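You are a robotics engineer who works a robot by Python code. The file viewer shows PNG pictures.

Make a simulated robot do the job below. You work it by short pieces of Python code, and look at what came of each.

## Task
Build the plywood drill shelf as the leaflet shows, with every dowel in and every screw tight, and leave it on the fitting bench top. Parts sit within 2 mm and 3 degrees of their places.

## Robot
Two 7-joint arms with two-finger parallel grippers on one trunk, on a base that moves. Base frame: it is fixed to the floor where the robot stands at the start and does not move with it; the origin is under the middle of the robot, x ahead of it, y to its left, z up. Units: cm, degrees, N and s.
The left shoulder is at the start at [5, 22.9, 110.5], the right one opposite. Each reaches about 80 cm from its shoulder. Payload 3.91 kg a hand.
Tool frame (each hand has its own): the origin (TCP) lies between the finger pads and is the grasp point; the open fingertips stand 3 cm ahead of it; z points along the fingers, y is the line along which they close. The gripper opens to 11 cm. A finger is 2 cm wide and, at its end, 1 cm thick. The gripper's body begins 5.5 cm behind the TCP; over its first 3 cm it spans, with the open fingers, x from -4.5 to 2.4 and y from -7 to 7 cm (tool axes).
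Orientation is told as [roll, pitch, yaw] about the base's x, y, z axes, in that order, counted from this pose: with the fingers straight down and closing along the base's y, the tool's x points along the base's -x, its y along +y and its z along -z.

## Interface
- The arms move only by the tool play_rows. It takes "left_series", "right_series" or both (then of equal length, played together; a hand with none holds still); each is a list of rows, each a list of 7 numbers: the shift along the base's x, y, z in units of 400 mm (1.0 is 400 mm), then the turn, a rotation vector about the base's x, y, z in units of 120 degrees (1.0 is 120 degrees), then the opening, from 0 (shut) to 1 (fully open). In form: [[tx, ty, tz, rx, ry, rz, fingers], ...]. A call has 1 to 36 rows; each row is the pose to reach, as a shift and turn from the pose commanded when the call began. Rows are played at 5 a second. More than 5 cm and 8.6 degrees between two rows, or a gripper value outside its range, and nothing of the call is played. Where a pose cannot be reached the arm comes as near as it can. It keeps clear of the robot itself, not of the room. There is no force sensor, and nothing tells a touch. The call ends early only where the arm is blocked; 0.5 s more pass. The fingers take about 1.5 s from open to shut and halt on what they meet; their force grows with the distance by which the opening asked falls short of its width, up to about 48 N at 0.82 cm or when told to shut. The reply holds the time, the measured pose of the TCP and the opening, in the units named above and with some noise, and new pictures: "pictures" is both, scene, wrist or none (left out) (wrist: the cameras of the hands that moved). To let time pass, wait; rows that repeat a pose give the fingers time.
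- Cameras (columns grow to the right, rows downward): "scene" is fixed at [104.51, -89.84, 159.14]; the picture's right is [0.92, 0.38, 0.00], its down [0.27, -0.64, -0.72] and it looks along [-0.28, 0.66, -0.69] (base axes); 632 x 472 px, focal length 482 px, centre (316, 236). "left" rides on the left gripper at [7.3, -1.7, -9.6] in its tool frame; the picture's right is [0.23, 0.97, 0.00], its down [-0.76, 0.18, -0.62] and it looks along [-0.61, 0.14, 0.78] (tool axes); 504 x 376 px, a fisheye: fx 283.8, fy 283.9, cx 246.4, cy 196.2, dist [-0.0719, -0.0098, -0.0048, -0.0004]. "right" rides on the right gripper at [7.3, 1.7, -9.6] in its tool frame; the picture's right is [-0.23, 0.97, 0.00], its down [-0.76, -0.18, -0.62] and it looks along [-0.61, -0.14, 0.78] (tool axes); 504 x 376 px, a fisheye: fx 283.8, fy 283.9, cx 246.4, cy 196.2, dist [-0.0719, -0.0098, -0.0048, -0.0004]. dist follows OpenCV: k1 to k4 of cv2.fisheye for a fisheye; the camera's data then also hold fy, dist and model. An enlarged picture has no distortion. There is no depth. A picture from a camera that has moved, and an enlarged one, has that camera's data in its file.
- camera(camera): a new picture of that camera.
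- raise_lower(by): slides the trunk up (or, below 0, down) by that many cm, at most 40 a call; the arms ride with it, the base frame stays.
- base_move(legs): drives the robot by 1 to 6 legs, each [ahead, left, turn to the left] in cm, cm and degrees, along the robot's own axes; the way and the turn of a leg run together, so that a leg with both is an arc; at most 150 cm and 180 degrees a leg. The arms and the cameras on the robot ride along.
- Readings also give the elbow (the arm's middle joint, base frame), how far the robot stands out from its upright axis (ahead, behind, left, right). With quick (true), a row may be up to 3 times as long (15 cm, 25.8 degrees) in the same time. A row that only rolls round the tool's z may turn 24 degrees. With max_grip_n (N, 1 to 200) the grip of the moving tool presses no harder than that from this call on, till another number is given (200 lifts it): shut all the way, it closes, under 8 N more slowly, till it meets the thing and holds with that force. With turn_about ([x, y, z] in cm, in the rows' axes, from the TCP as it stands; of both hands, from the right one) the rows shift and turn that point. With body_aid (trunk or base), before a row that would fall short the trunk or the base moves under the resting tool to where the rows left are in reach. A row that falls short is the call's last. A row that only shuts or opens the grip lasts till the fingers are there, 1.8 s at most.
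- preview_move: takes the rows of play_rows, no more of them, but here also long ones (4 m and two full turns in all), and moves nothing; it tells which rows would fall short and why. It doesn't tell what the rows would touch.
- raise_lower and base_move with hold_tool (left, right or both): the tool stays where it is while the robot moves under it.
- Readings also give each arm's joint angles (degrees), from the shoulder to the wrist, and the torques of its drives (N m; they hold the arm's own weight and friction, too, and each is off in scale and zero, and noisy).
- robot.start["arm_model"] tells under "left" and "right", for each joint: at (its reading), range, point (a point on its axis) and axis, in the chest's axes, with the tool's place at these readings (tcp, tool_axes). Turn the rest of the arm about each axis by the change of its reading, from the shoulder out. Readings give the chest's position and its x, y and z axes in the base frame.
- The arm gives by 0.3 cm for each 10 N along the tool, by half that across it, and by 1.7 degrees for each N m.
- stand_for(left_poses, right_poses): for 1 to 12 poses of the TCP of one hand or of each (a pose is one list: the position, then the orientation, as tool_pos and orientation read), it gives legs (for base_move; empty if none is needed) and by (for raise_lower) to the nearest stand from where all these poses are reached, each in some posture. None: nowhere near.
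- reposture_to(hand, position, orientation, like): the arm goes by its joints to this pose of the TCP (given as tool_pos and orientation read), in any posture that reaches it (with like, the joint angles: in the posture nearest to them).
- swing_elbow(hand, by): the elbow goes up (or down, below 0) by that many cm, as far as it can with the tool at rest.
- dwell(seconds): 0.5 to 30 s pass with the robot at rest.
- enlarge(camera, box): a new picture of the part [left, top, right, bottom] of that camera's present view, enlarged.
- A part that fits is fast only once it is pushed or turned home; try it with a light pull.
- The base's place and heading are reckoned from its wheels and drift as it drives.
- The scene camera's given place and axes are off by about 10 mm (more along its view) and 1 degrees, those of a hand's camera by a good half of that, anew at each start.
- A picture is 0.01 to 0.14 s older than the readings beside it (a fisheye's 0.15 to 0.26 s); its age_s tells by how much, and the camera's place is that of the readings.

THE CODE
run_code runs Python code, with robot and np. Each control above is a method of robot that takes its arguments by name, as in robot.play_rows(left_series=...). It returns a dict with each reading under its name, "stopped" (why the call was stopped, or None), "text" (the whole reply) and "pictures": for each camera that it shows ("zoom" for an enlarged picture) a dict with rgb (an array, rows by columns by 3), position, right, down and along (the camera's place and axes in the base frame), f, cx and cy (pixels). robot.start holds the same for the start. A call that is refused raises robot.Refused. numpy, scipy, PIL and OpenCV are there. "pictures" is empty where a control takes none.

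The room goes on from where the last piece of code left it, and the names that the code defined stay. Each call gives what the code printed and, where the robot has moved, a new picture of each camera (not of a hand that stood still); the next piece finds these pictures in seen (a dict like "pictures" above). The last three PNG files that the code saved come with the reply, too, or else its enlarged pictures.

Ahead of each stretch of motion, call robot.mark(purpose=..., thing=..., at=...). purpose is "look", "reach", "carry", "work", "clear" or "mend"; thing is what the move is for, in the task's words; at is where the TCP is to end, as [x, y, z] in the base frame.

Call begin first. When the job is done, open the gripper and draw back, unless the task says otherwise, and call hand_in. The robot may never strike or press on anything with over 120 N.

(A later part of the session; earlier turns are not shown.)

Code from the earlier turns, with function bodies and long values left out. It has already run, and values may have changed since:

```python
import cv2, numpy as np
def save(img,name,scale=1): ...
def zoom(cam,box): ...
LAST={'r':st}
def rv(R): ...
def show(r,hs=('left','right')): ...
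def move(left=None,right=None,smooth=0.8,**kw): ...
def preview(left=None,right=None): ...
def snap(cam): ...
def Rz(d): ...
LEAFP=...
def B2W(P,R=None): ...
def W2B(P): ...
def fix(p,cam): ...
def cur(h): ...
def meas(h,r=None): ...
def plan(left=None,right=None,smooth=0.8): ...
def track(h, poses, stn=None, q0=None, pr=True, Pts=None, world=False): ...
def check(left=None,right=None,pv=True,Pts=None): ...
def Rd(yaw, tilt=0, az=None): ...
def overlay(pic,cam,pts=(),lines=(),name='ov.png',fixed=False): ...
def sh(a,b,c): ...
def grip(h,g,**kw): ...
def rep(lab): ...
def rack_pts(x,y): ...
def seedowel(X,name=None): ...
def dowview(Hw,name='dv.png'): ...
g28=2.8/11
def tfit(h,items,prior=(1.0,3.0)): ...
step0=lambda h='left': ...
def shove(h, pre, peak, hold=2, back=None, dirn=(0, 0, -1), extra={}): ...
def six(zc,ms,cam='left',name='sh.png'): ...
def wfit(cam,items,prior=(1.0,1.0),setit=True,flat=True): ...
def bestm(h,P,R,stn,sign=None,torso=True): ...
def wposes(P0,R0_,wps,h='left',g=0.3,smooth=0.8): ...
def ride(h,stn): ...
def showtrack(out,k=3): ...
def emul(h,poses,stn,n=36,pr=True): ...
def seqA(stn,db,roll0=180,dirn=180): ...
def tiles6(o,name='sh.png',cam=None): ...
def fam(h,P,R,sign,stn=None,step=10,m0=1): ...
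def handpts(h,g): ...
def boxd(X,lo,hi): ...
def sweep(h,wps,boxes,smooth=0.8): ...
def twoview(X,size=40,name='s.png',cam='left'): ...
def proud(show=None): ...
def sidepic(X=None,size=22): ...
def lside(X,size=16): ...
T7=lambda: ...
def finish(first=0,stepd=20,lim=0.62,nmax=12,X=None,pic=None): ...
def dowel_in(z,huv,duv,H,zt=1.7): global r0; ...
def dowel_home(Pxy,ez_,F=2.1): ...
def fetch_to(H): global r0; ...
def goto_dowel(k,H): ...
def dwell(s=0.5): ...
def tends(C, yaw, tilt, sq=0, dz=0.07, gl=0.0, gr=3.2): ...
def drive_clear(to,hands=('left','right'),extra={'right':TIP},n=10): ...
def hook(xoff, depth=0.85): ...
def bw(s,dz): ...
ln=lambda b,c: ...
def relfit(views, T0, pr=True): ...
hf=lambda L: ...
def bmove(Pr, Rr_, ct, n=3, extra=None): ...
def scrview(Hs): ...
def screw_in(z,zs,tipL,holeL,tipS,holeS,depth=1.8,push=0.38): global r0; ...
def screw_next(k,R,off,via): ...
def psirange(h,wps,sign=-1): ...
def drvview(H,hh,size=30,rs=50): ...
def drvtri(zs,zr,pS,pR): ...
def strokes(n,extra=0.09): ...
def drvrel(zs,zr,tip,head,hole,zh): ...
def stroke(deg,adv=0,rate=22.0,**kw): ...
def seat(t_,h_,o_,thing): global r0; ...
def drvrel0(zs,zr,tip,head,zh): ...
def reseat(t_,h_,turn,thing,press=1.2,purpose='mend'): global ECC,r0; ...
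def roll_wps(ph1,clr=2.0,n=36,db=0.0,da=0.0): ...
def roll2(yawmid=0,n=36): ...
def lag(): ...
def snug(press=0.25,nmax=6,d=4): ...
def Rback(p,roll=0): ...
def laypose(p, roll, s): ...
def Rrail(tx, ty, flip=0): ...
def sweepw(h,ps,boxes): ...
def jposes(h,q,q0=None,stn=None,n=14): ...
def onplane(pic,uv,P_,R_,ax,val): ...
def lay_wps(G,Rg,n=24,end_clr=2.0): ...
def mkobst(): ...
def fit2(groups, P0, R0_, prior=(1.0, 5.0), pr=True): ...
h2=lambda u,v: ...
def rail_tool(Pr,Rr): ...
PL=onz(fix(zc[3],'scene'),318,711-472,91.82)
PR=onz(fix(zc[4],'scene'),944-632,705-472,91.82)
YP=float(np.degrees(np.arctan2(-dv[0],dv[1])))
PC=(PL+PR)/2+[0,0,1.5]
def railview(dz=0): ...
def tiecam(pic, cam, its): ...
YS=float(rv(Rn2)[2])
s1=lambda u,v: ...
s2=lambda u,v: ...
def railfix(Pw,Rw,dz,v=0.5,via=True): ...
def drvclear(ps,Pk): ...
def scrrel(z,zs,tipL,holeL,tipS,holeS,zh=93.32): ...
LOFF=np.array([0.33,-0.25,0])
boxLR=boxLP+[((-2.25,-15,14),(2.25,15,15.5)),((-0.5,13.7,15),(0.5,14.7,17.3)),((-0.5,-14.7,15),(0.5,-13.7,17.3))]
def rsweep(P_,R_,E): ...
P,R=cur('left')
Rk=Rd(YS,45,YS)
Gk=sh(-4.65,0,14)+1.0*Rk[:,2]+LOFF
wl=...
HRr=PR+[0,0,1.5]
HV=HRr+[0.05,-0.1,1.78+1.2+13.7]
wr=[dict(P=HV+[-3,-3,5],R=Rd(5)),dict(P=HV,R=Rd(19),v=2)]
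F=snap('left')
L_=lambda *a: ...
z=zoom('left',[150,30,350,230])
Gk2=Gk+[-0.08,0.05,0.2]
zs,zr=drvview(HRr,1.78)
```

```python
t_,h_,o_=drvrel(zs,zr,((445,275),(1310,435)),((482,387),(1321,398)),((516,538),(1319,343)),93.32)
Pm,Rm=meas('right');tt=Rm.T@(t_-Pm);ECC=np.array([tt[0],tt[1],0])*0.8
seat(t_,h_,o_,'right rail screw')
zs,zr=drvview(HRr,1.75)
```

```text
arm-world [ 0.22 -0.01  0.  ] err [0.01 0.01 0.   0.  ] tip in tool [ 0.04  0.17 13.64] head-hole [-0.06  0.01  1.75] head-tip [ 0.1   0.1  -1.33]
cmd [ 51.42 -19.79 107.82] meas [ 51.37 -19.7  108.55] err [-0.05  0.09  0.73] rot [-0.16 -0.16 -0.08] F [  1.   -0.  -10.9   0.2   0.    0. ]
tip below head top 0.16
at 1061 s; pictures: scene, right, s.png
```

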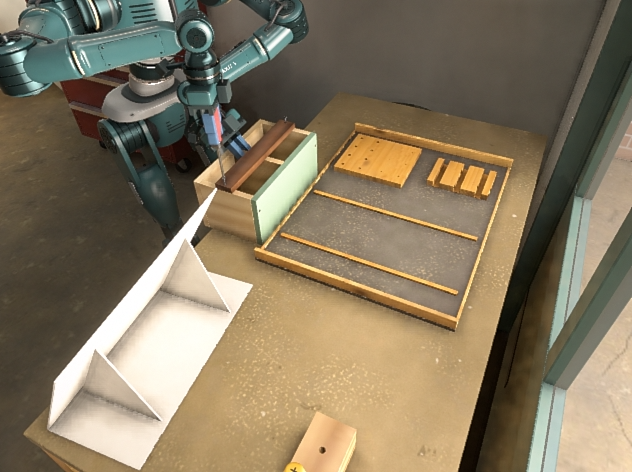

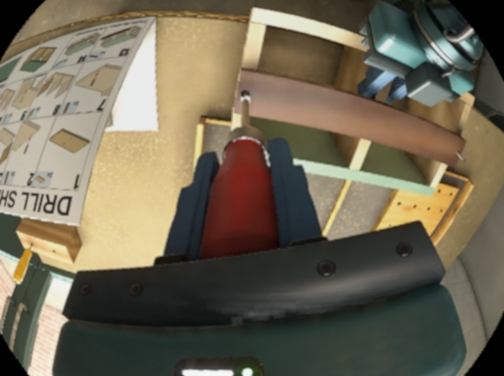

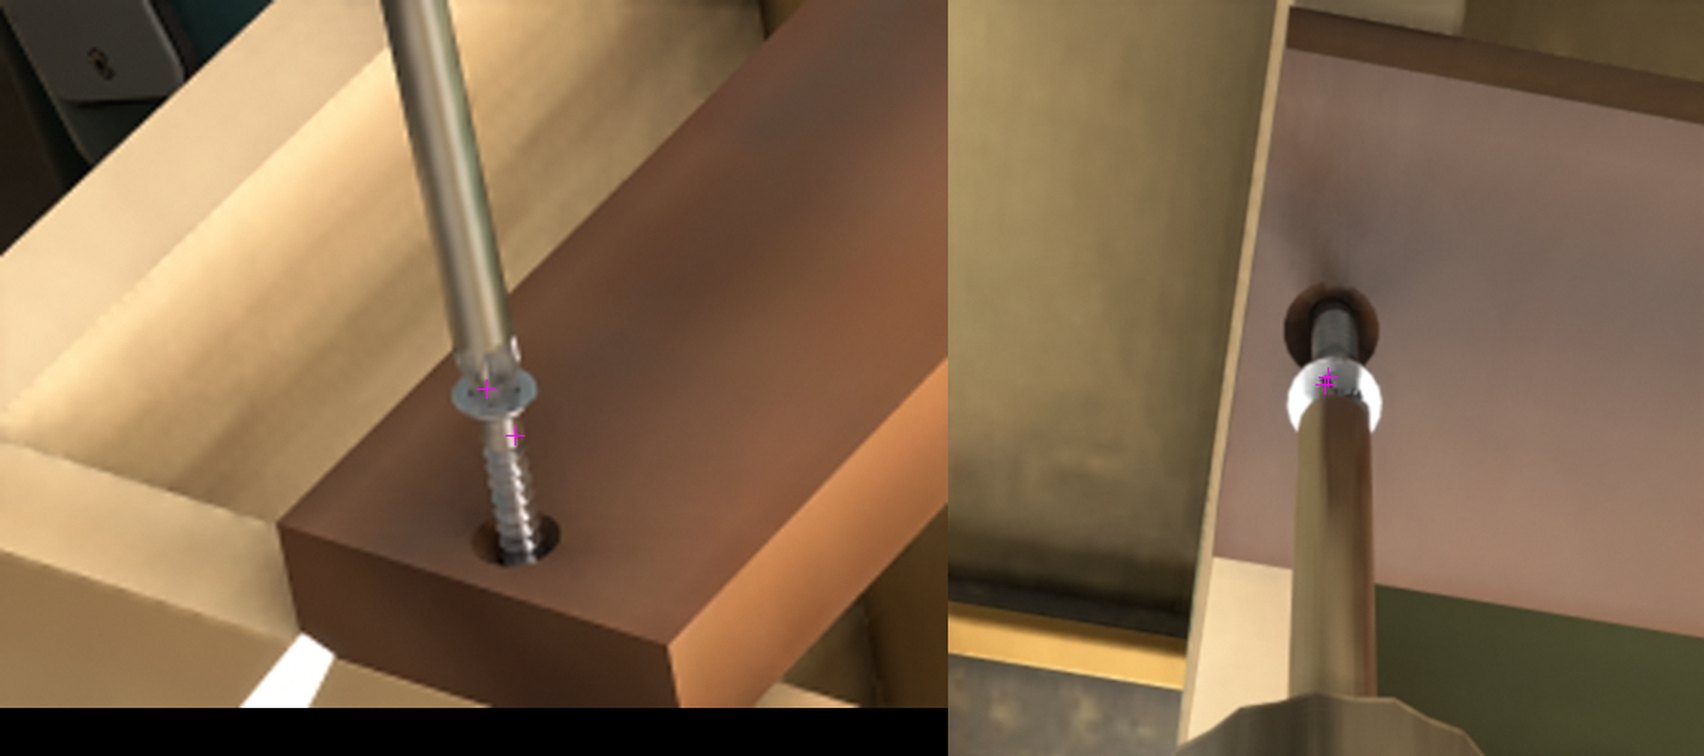

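```python
rep('start')
for i in range(3):
    stroke(320,0.16+0.06,rate=23);rep('fwd')
    stroke(-320,0,rate=23)
rep('back');rv_=railview(0.0);zs,zr=drvview(HRr,1.3);save(np.concatenate([overlay(rv_[0],'scene',[PC+Rz(YP)@[x,15,0] for x in(-2.25,2.25)],name=None),overlay(rv_[1],'scene',[PC+Rz(YP)@[x,-15,0] for x in(-2.25,2.25)],name=None)],1),'g.png',1.4)
```

```text
start t 1061.2 z 108.55 err [-0.05  0.09  0.73] rot [-0.16 -0.16 -0.08] J7 -158.9 T7 -0.04 w 2.67
fwd t 1064.6 z 108.18 err [-0.07 -0.14  0.58] rot [-0.22  0.02  0.32] J7 159.5 T7 0.06 w 2.67
fwd t 1071.5 z 108.07 err [-0.08 -0.1   0.69] rot [-0.22  0.02  0.52] J7 159.4 T7 0.08 w 2.67
fwd t 1078.1 z 108.04 err [-0.17 -0.05  0.88] rot [-0.33 -0.16  0.52] J7 159.5 T7 0.02 w 2.67
back t 1081.7 z 107.93 err [-0.11 -0.11  0.77] rot [-0.09 -0.67  0.12] J7 -159.1 T7 -0.08 w 2.67
at 1082 s; pictures: scene, right, s.png, g.png
```

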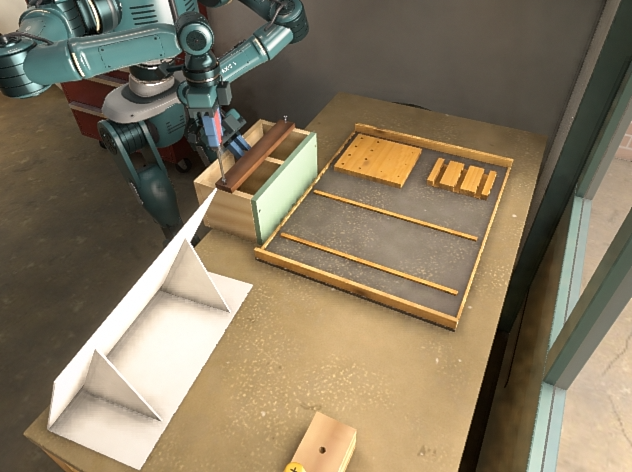

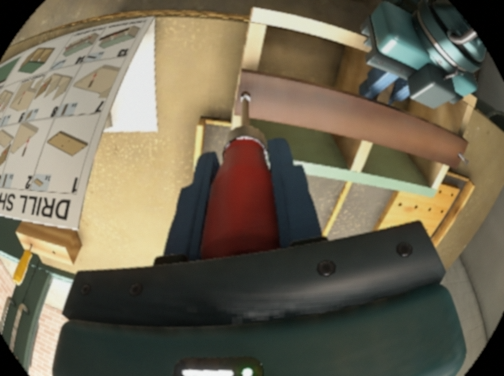

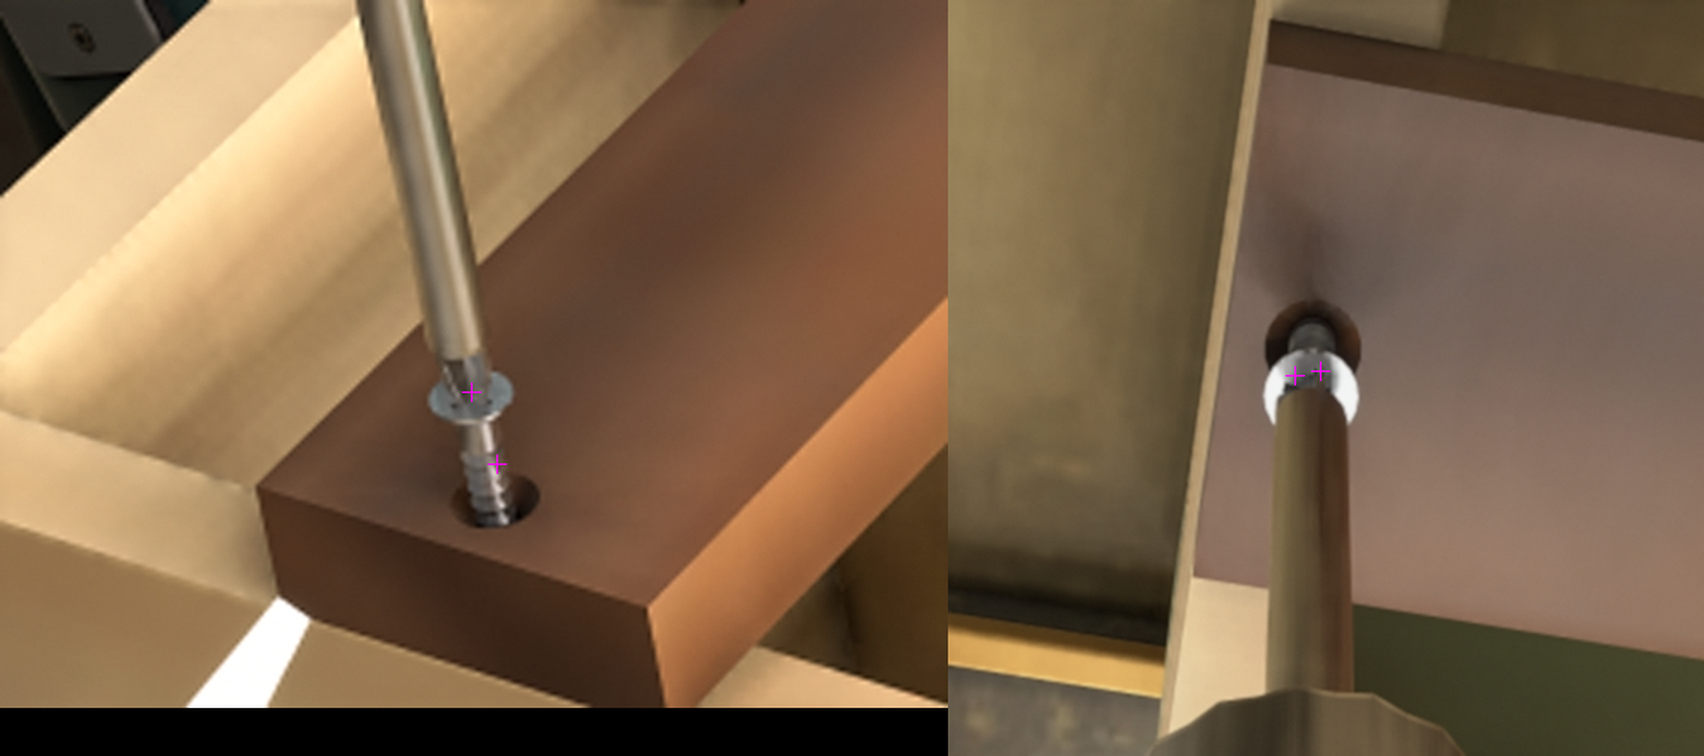

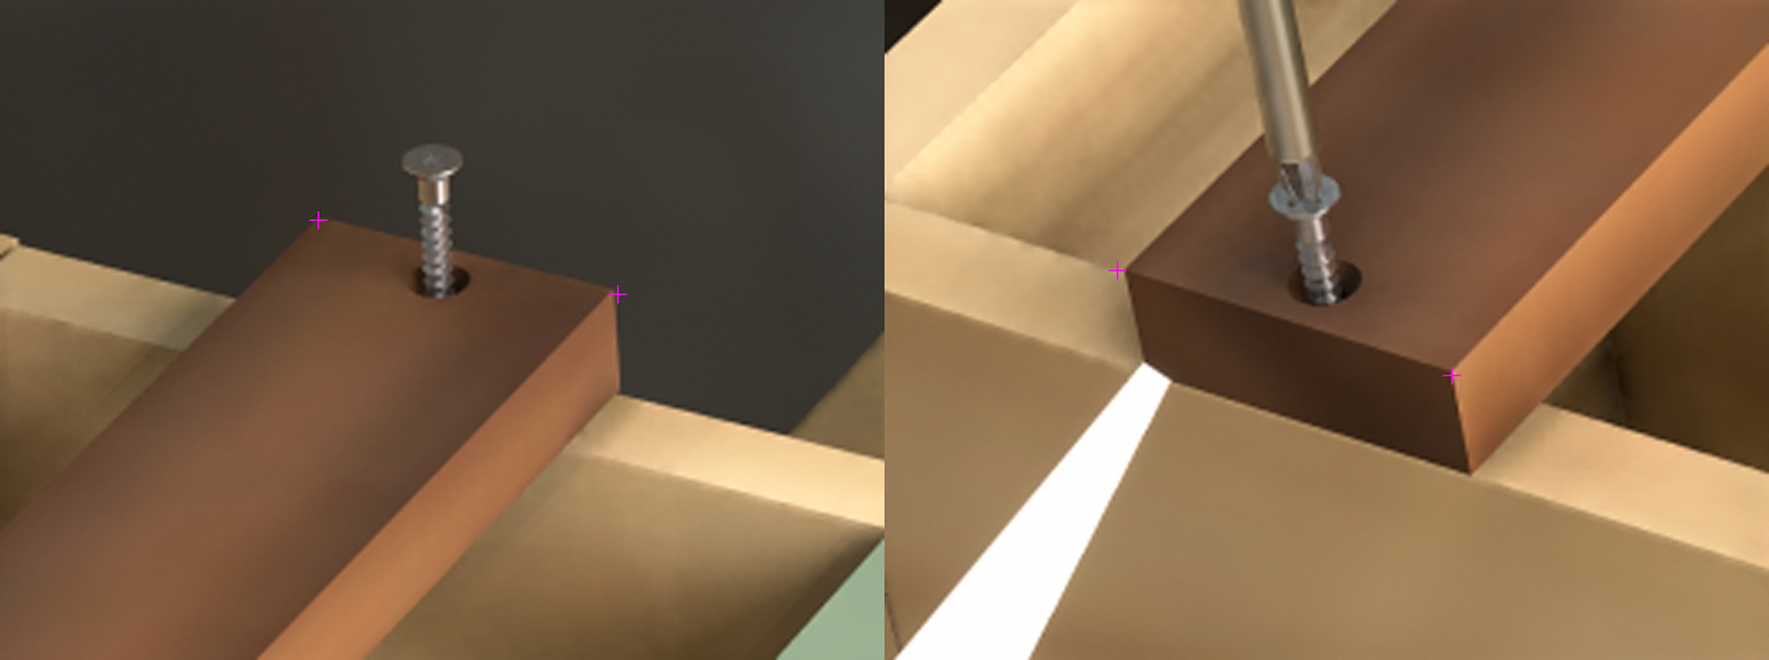

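```python
strokes(7,extra=0.11)
zs,zr=drvview(HRr,0.1,size=22,rs=36)
```

```text
fwd t 1085.2 z 107.92 err [-0.02 -0.02  1.03] rot [-0.48  0.17  0.72] J7 159.7 T7 0.19 w 2.67
halt 0.010000000000005116 0.19
end t 1088.5 z 107.86 err [ 0.06 -0.06  0.97] rot [-0.19 -0.07  0.02] J7 -159.2 T7 -0.03 w 2.67
at 1089 s; pictures: scene, s.png
```

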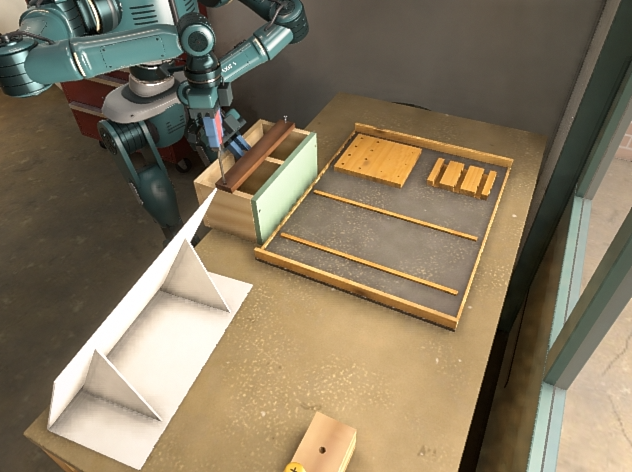

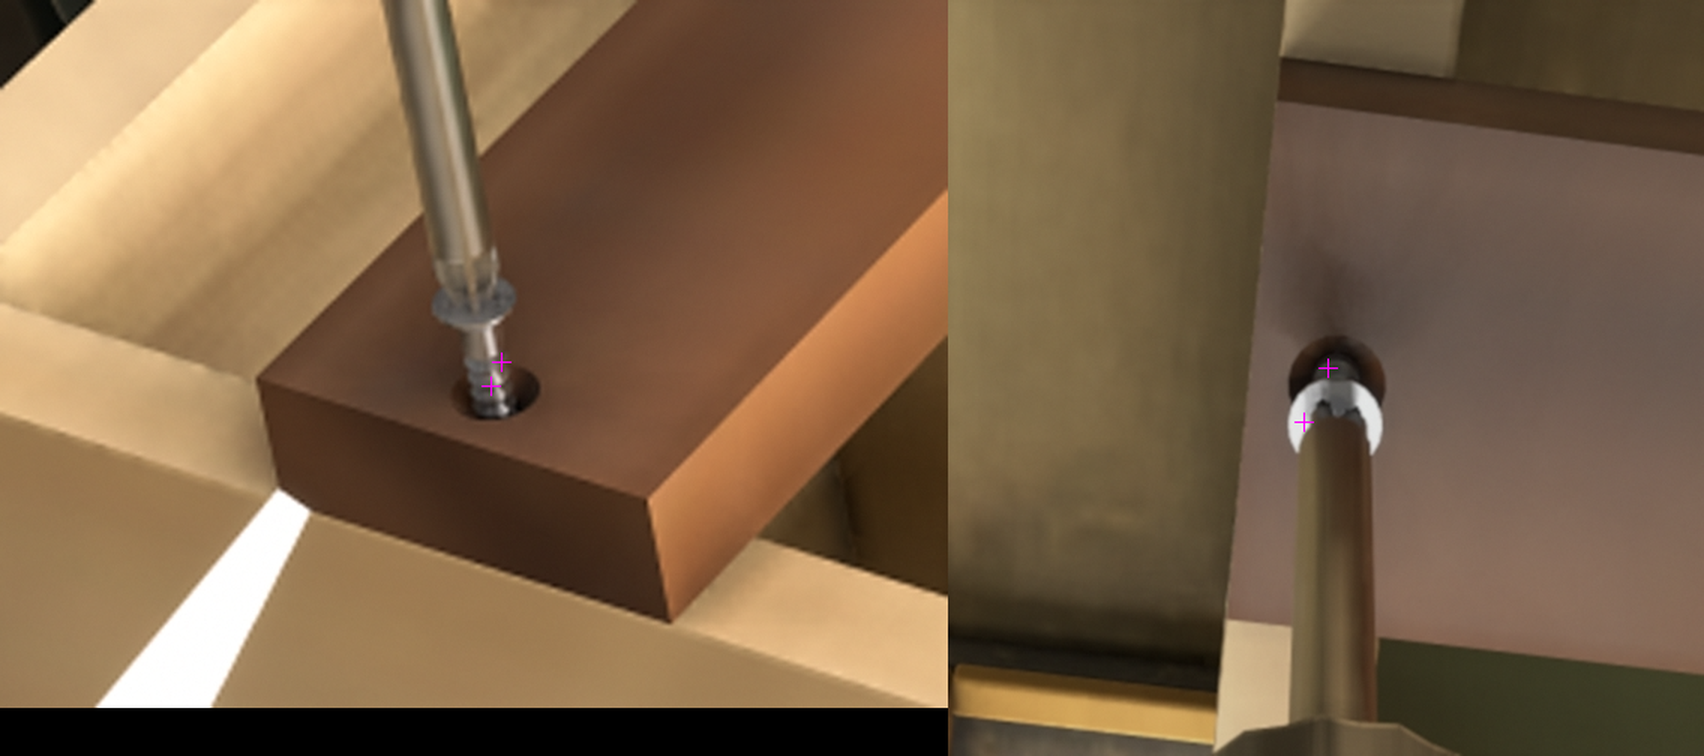

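```python
def strokes(n,extra=0.09):
    zz=[meas('right')[0][2]]
    for i in range(n):
        stroke(320,0.16+extra,rate=23);rep('fwd');zz.append(meas('right')[0][2]);t7=T7()
        stroke(-320,0,rate=23)
        if (len(zz)>2 and zz[-3]-zz[-1]<0.12) or t7>0.55: print('halt',zz,t7);break
    rep('end')
strokes(5,extra=0.13)
zs,zr=drvview(HRr,0.2,size=22,rs=36)
```

```text
fwd t 1091.9 z 107.69 err [-0.14 -0.04  1.09] rot [-0.55 -0.14  0.92] J7 159.7 T7 0.2 w 2.67
fwd t 1098.7 z 107.53 err [-0.04 -0.12  1.22] rot [-0.76  0.1   0.73] J7 159.7 T7 0.17 w 2.67
fwd t 1105.6 z 107.32 err [-0.14 -0.08  1.3 ] rot [-0.55 -0.14  0.82] J7 159.7 T7 0.11 w 2.68
fwd t 1112.4 z 107.21 err [-0.01 -0.06  1.48] rot [-0.77 -0.12  0.73] J7 159.8 T7 0.31 w 2.67
fwd t 1119.3 z 107.13 err [-0.11  0.06  1.69] rot [-0.6  -0.23  0.83] J7 159.6 T7 0.35 w 2.67
end t 1122.6 z 107.11 err [0.08 0.07 1.67] rot [-0.25 -0.51 -0.08] J7 -158.9 T7 -0.06 w 2.67
at 1123 s; pictures: scene, right, s.png
```

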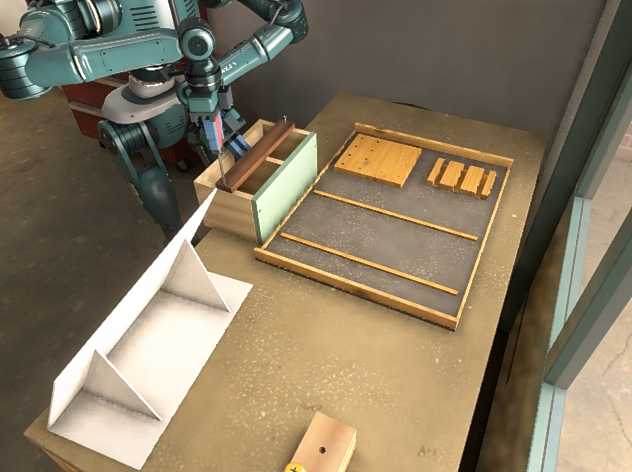

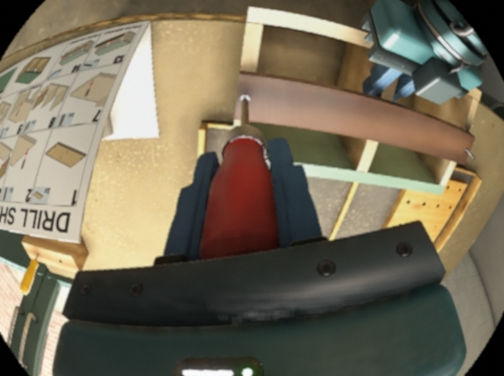

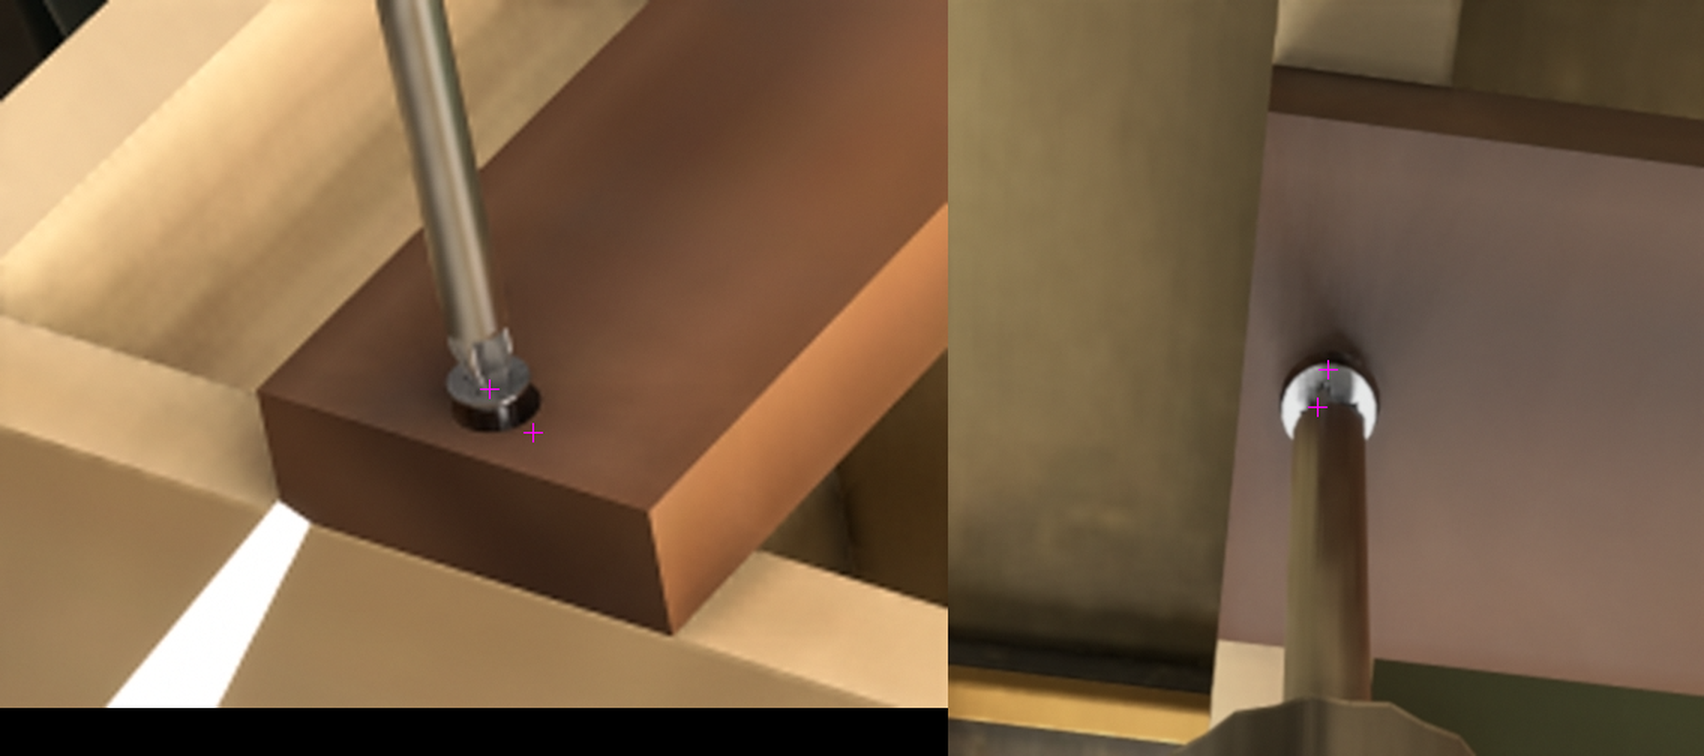

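```python
def finish2(first,stepd=15,nmax=16):
    stroke(first,first/2000,rate=15);rep('fwd')
    for i in range(nmax):
        est=T7()/2+lag()/2/1.92
        if est>0.56: break
        if LAST['r']['right_joint angles'][6]>165-stepd-30: stroke(-150,0,rate=23)
        stroke(stepd,0.007,rate=8);print('step',LAST['r']['right_joint angles'][6],T7(),round(lag(),1),meas('right')[0][2].round(2))
    return est
stroke(320,0.16+0.05,rate=23);rep('fwd');assert T7()<0.55
stroke(-320,0,rate=23)
est=finish2(190);print(est)
zs,zr=drvview(HRr,0.0,size=22,rs=36)
```

```text
fwd t 1126.1 z 106.88 err [-0.03  0.09  1.65] rot [-0.91 -0.16  1.23] J7 159.6 T7 0.27 w 2.67
fwd t 1132.9 z 106.76 err [ 0.04 -0.05  1.62] rot [-1.17 -0.3   1.02] J7 30.6 T7 0.38 w 2.68
step 45.4 0.42 1.0 106.75
step 60.1 0.3 1.1 106.78
step 75.7 0.44 0.9 106.78
step 89.9 0.31 1.0 106.73
step 105.1 0.19 0.6 106.73
step 120.0 0.23 0.7 106.72
step 134.9 0.31 0.8 106.74
step 0.5 0.45 1.1 106.63
step 16.0 0.3 0.7 106.62
step 30.5 0.33 1.1 106.79
step 44.7 0.79 2.0 106.79
0.9203084858563636
at 1146 s; pictures: scene, right, s.png
```

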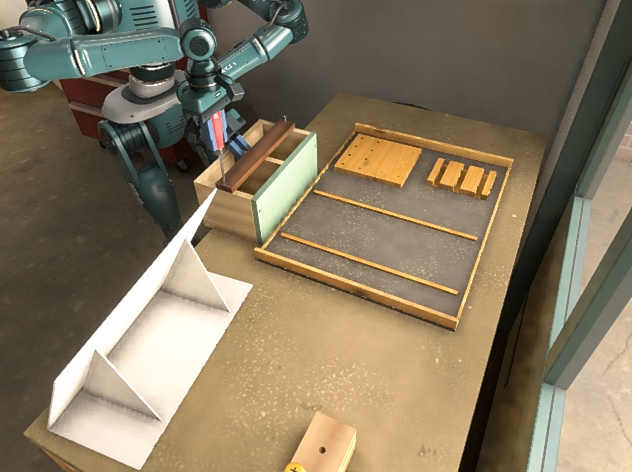

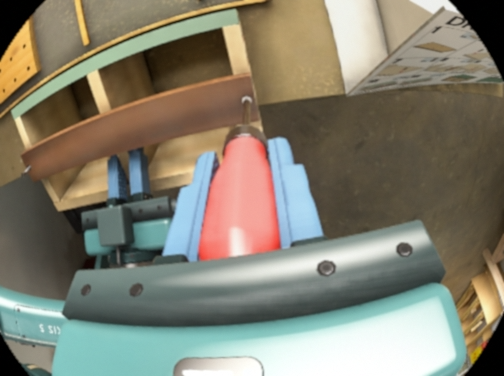

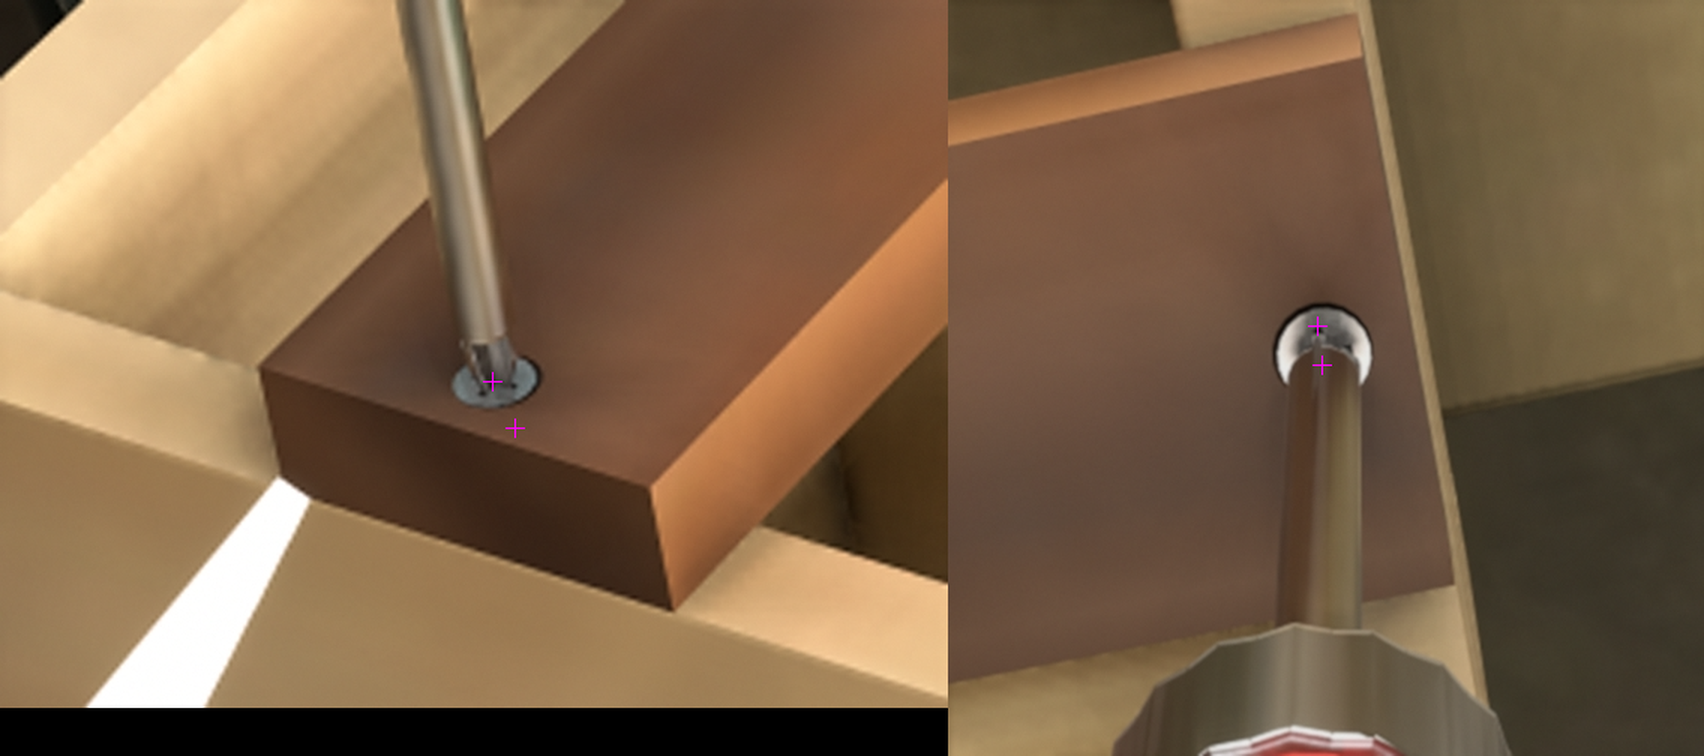

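```python
def snug2(n=4,press=0.25,d=4):
    hit=False
    for i in range(n):
        stroke(d,press if i==0 else 0,rate=1.3);a=(T7(),lag());dwell();b=(T7(),lag())
        print((i+1)*d,'T7',a[0],b[0],'lag',round(a[1],1),round(b[1],1),'J7',LAST['r']['right_joint angles'][6],'z',meas('right')[0][2].round(2))
        if hit: break
        hit=max(a[0],b[0])>=0.95
snug2(4)
```

```text
4 T7 0.77 0.69 lag 1.6 1.3 J7 49.1 z 106.78
8 T7 0.85 0.67 lag 1.7 1.5 J7 53.0 z 106.78
12 T7 0.89 0.76 lag 2.1 1.7 J7 56.8 z 106.71
16 T7 0.97 0.82 lag 2.1 1.3 J7 61.2 z 106.71
at 1154 s; pictures: scene, right
```

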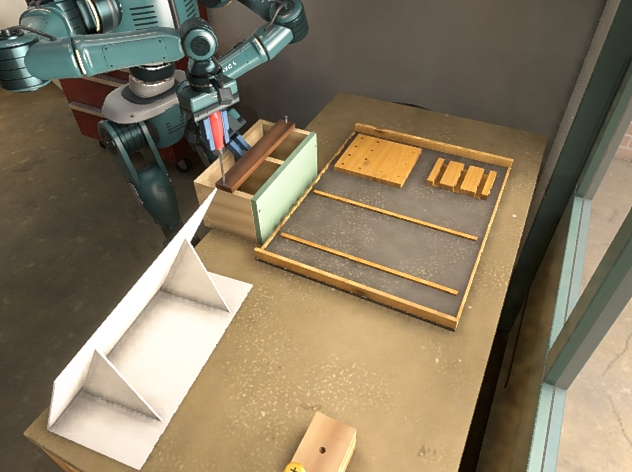

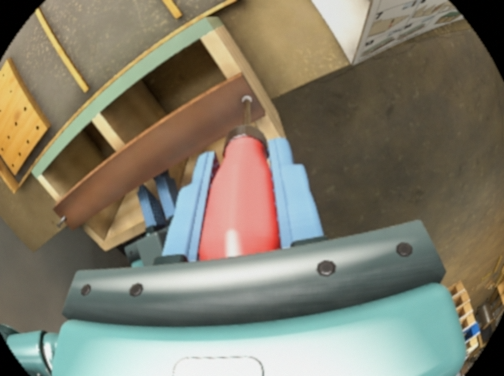

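```python
snug2(1,press=0,d=5)
stroke(-2,0,rate=10)
P,R=cur('right');y0=rv(R@Rd(0).T)[2];print(y0,LAST['r']['right_joint angles'][6])
robot.mark(purpose='reach',thing='left rail screw',at=W2B(PL+[0,0,18]).tolist())
move(right=[dict(P=P+[0,0,4.2],v=1.3)],quiet=True)
r0=LAST['r'];E=B2W(r0['left_elbow']);print(E)
r=robot.swing_elbow(hand='left',by=float(96.5-E[2]));LAST['r']=r;show(r,['left']);E=B2W(r['left_elbow']);print(E,rsweep(*meas('left'),E))
rv_=railview(0.0)
```

```text
5 T7 0.53 0.61 lag 2.2 1.6 J7 65.8 z 106.77
155.00000000000003 65.0
[ 51.25  18.1  115.87]
left [42.39, -8.58, 91.53] [0.3, -45.0, -9.4] w 1.48 err [-0.07  0.02  0.22] [ 0.21 -0.03  0.03] q [35.7, 0.1, -75.5, 102.7, -11.2, -110.5, 83.4]
[41.35 23.75 96.84] [7.8, 6.8]
at 1160 s; pictures: scene, right, s.png, g.png
```

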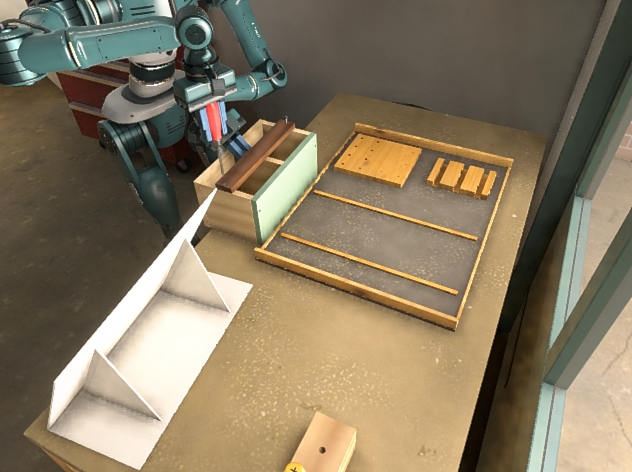

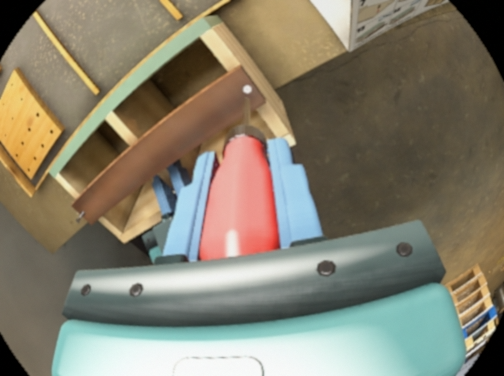

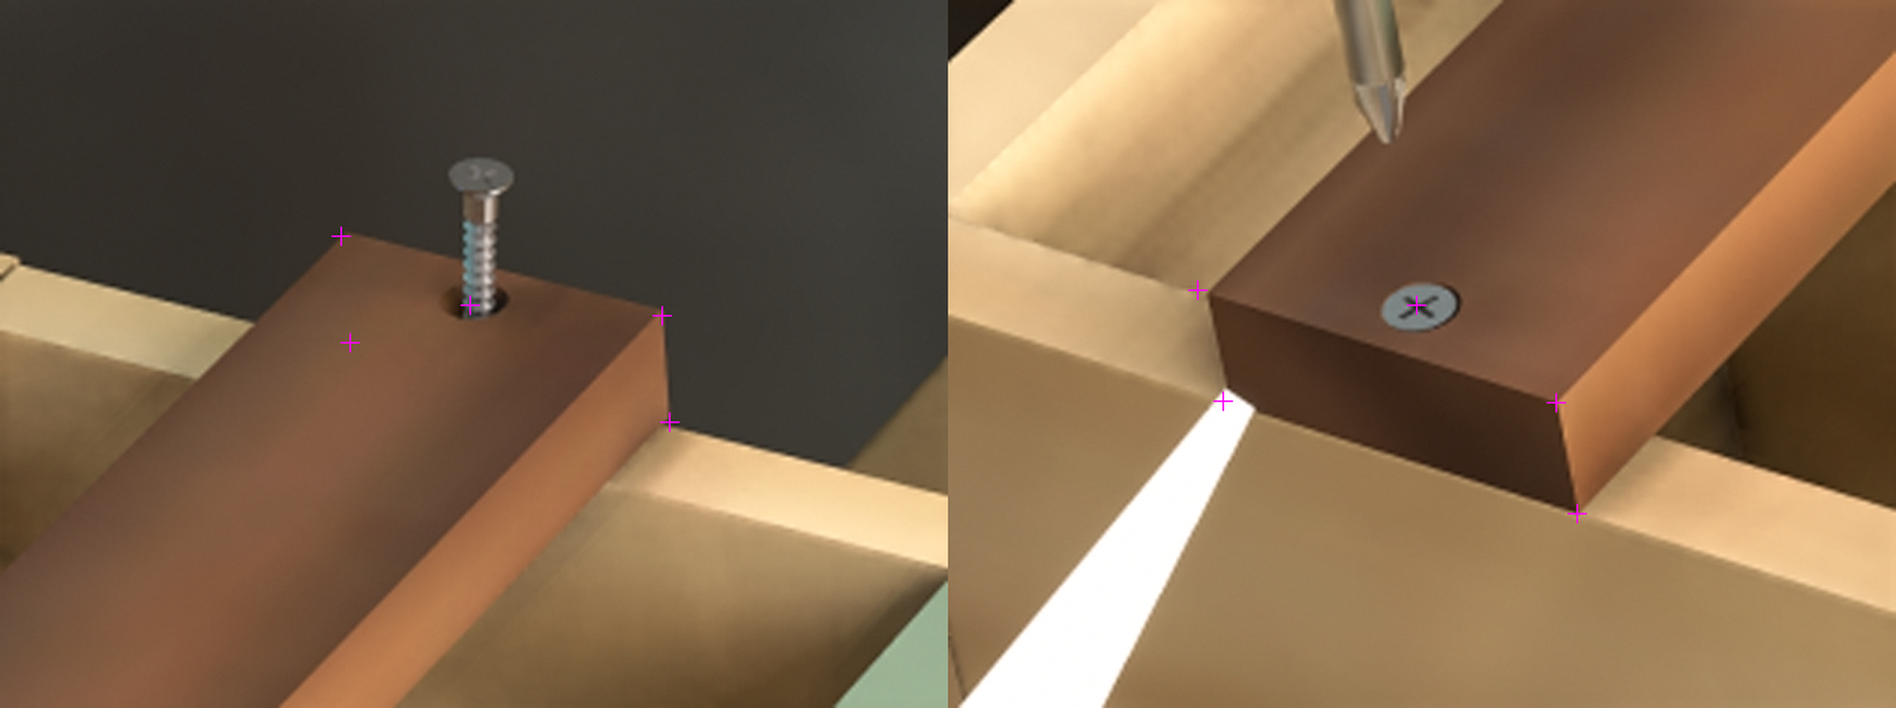

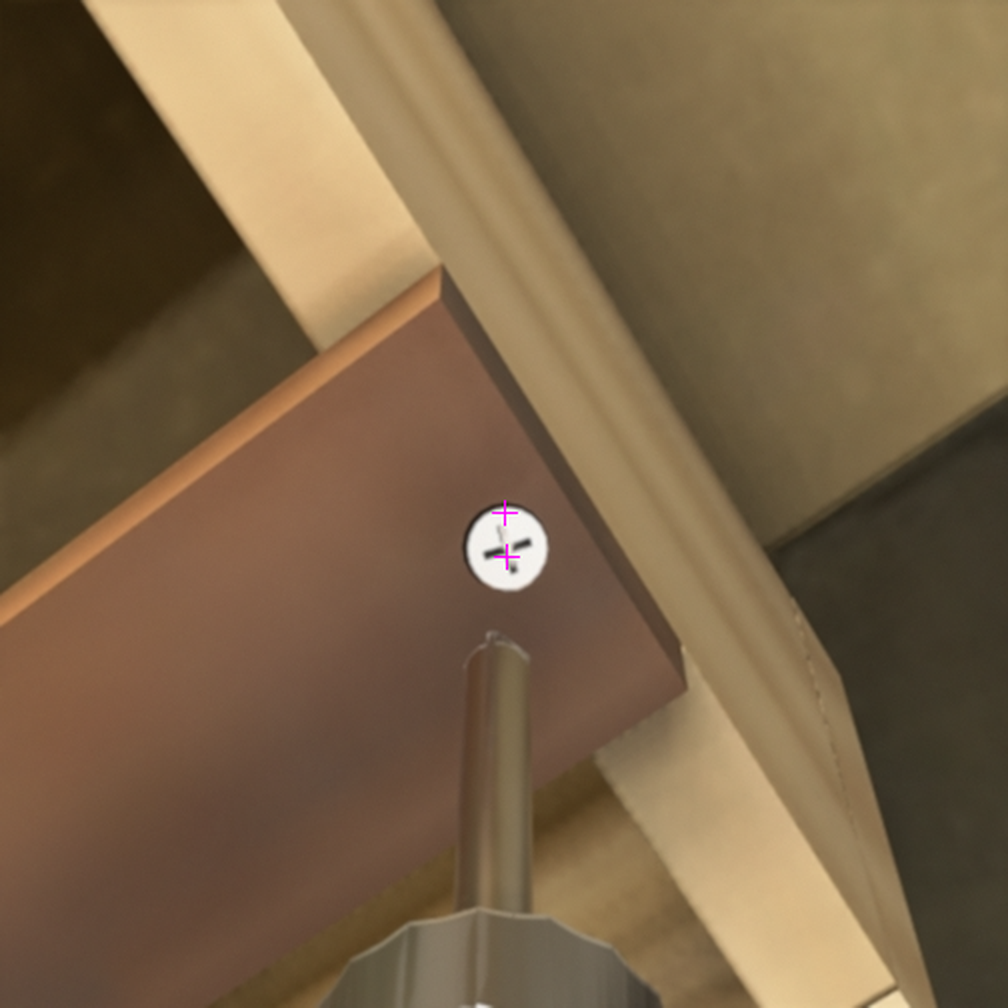

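```python
P,R=cur('right');HLr=PL+[0.05,0.05,1.5];HV=HLr+[0.05,0.0,1.75+1.2+13.7]
def mk(yw): return [dict(P=P+[2,7,3.5],R=Rd(225),w=16),dict(P=P+[3.5,17,4.5],R=Rd(305),w=16),dict(P=HV+[0.3,-1,1.6],R=Rd(yw),w=16),dict(P=HV,v=1.0)]
out=track('right',plan(right=mk(28))['right'],Pts=LEAFP);yw=28+(out[-1][0][6]+159);print(yw)
wr=mk(yw);check(right=wr,Pts=LEAFP)
move(right=wr,smooth=0.5,quick=True);dwell()
zs,zr=drvview(HLr,1.75)
```

```text
right n 18 min margin 18.4 min clear 15.1 max jump 14 end q [99.0, -4.0, -87.0, 81.0, -81.0, 94.0, -141.0] E [ 39.5 -18.  126.7] psi 86.0
45.55467042052686
right n 19 min margin 12.7 min clear 15.1 max jump 14 end q [99.0, -4.0, -87.0, 81.0, -81.0, 94.0, -159.0] E [ 39.5 -18.  126.7] psi 86.0
every row is in reach
right [48.42, 4.85, 110.03] [-0.1, 0.2, 39.8] w 2.67 err [-0.07 -0.14  0.06] [-0.21  0.09 -0.23] q [94.8, -3.4, -82.4, 82.0, -86.2, 98.0, -157.8]
at 1165 s; pictures: scene, right, s.png
```

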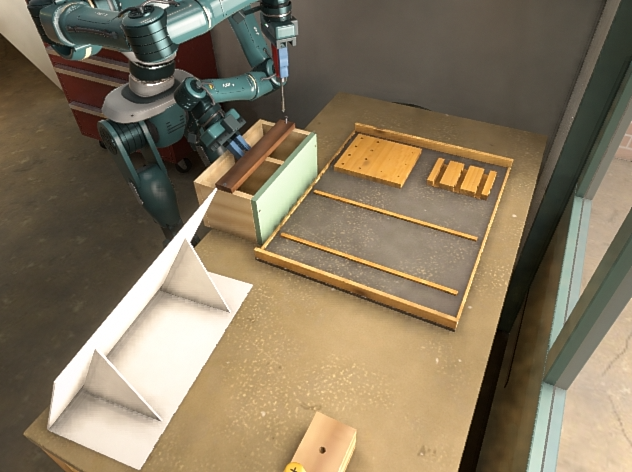

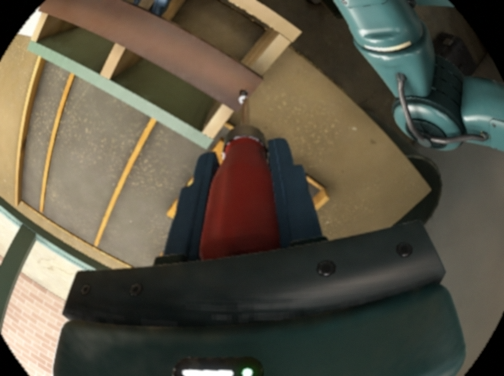

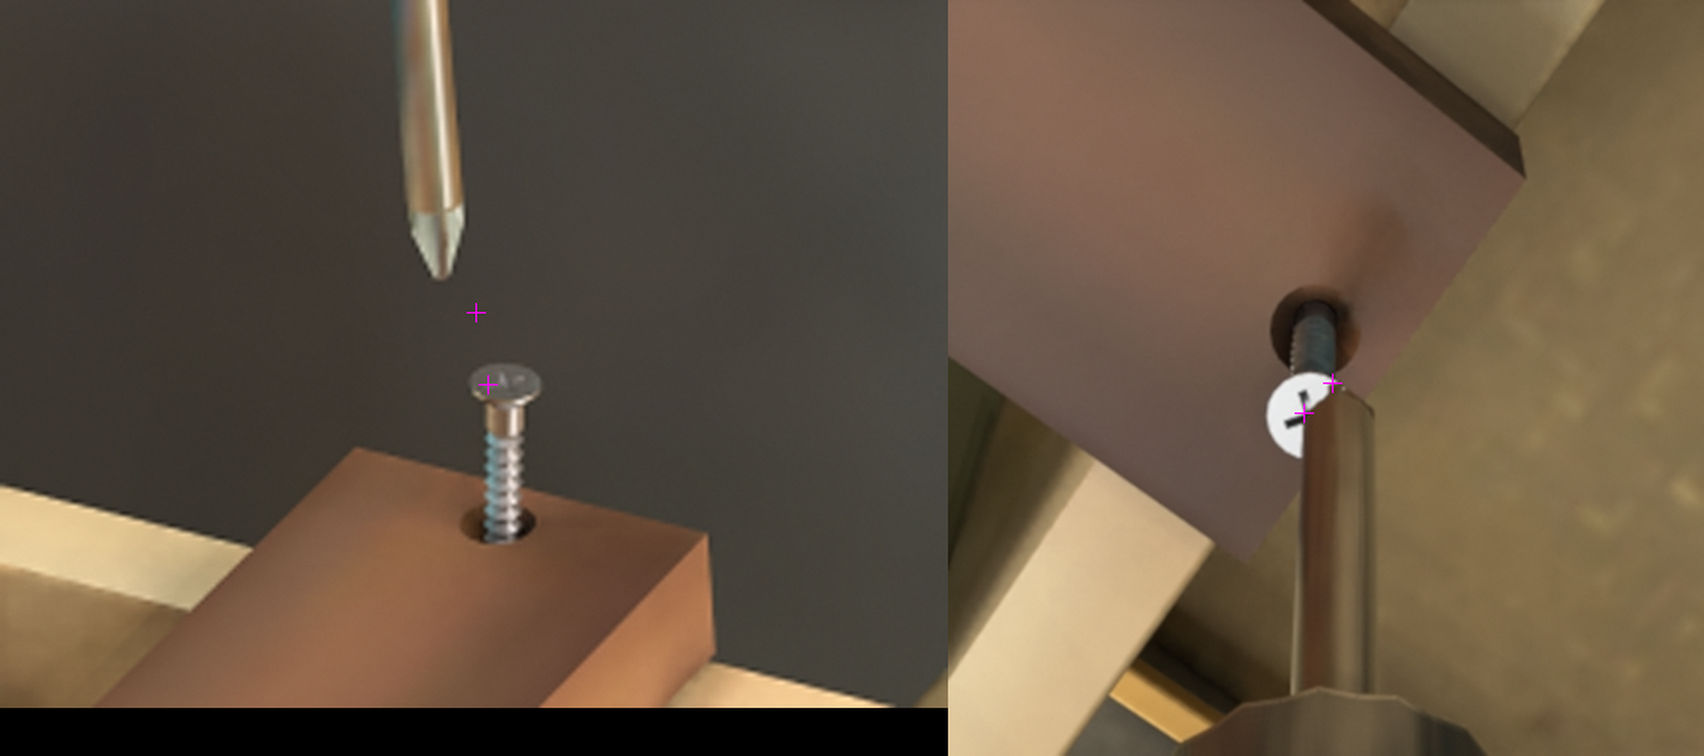

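```python
t_,h_,o_=drvrel(zs,zr,((442,277),(1338,391)),((506,383),(1311,416)),((498,524),(1315,331)),93.32)
Pm,Rm=meas('right');tt=Rm.T@(t_-Pm);ECC=np.array([tt[0],tt[1],0])*0.7
seat(t_,h_,o_+[-0.03,-0.02,0],'left rail screw')
zs,zr=drvview(HLr,1.75)
```

```text
arm-world [ 0.18 -0.12  0.  ] err [0.01 0.01 0.   0.  ] tip in tool [ 0.14  0.28 13.78] head-hole [0.19 0.09 1.73] head-tip [ 0.64  0.11 -1.21]
cmd [ 53.59   8.67 107.91] meas [ 53.58   8.69 108.48] err [-0.01  0.02  0.57] rot [-0.07 -0.21 -0.23] F [ -0.4   0.2 -10.9  -0.1  -0.1   0. ]
tip below head top 0.36
at 1167 s; pictures: scene, right, s.png
```

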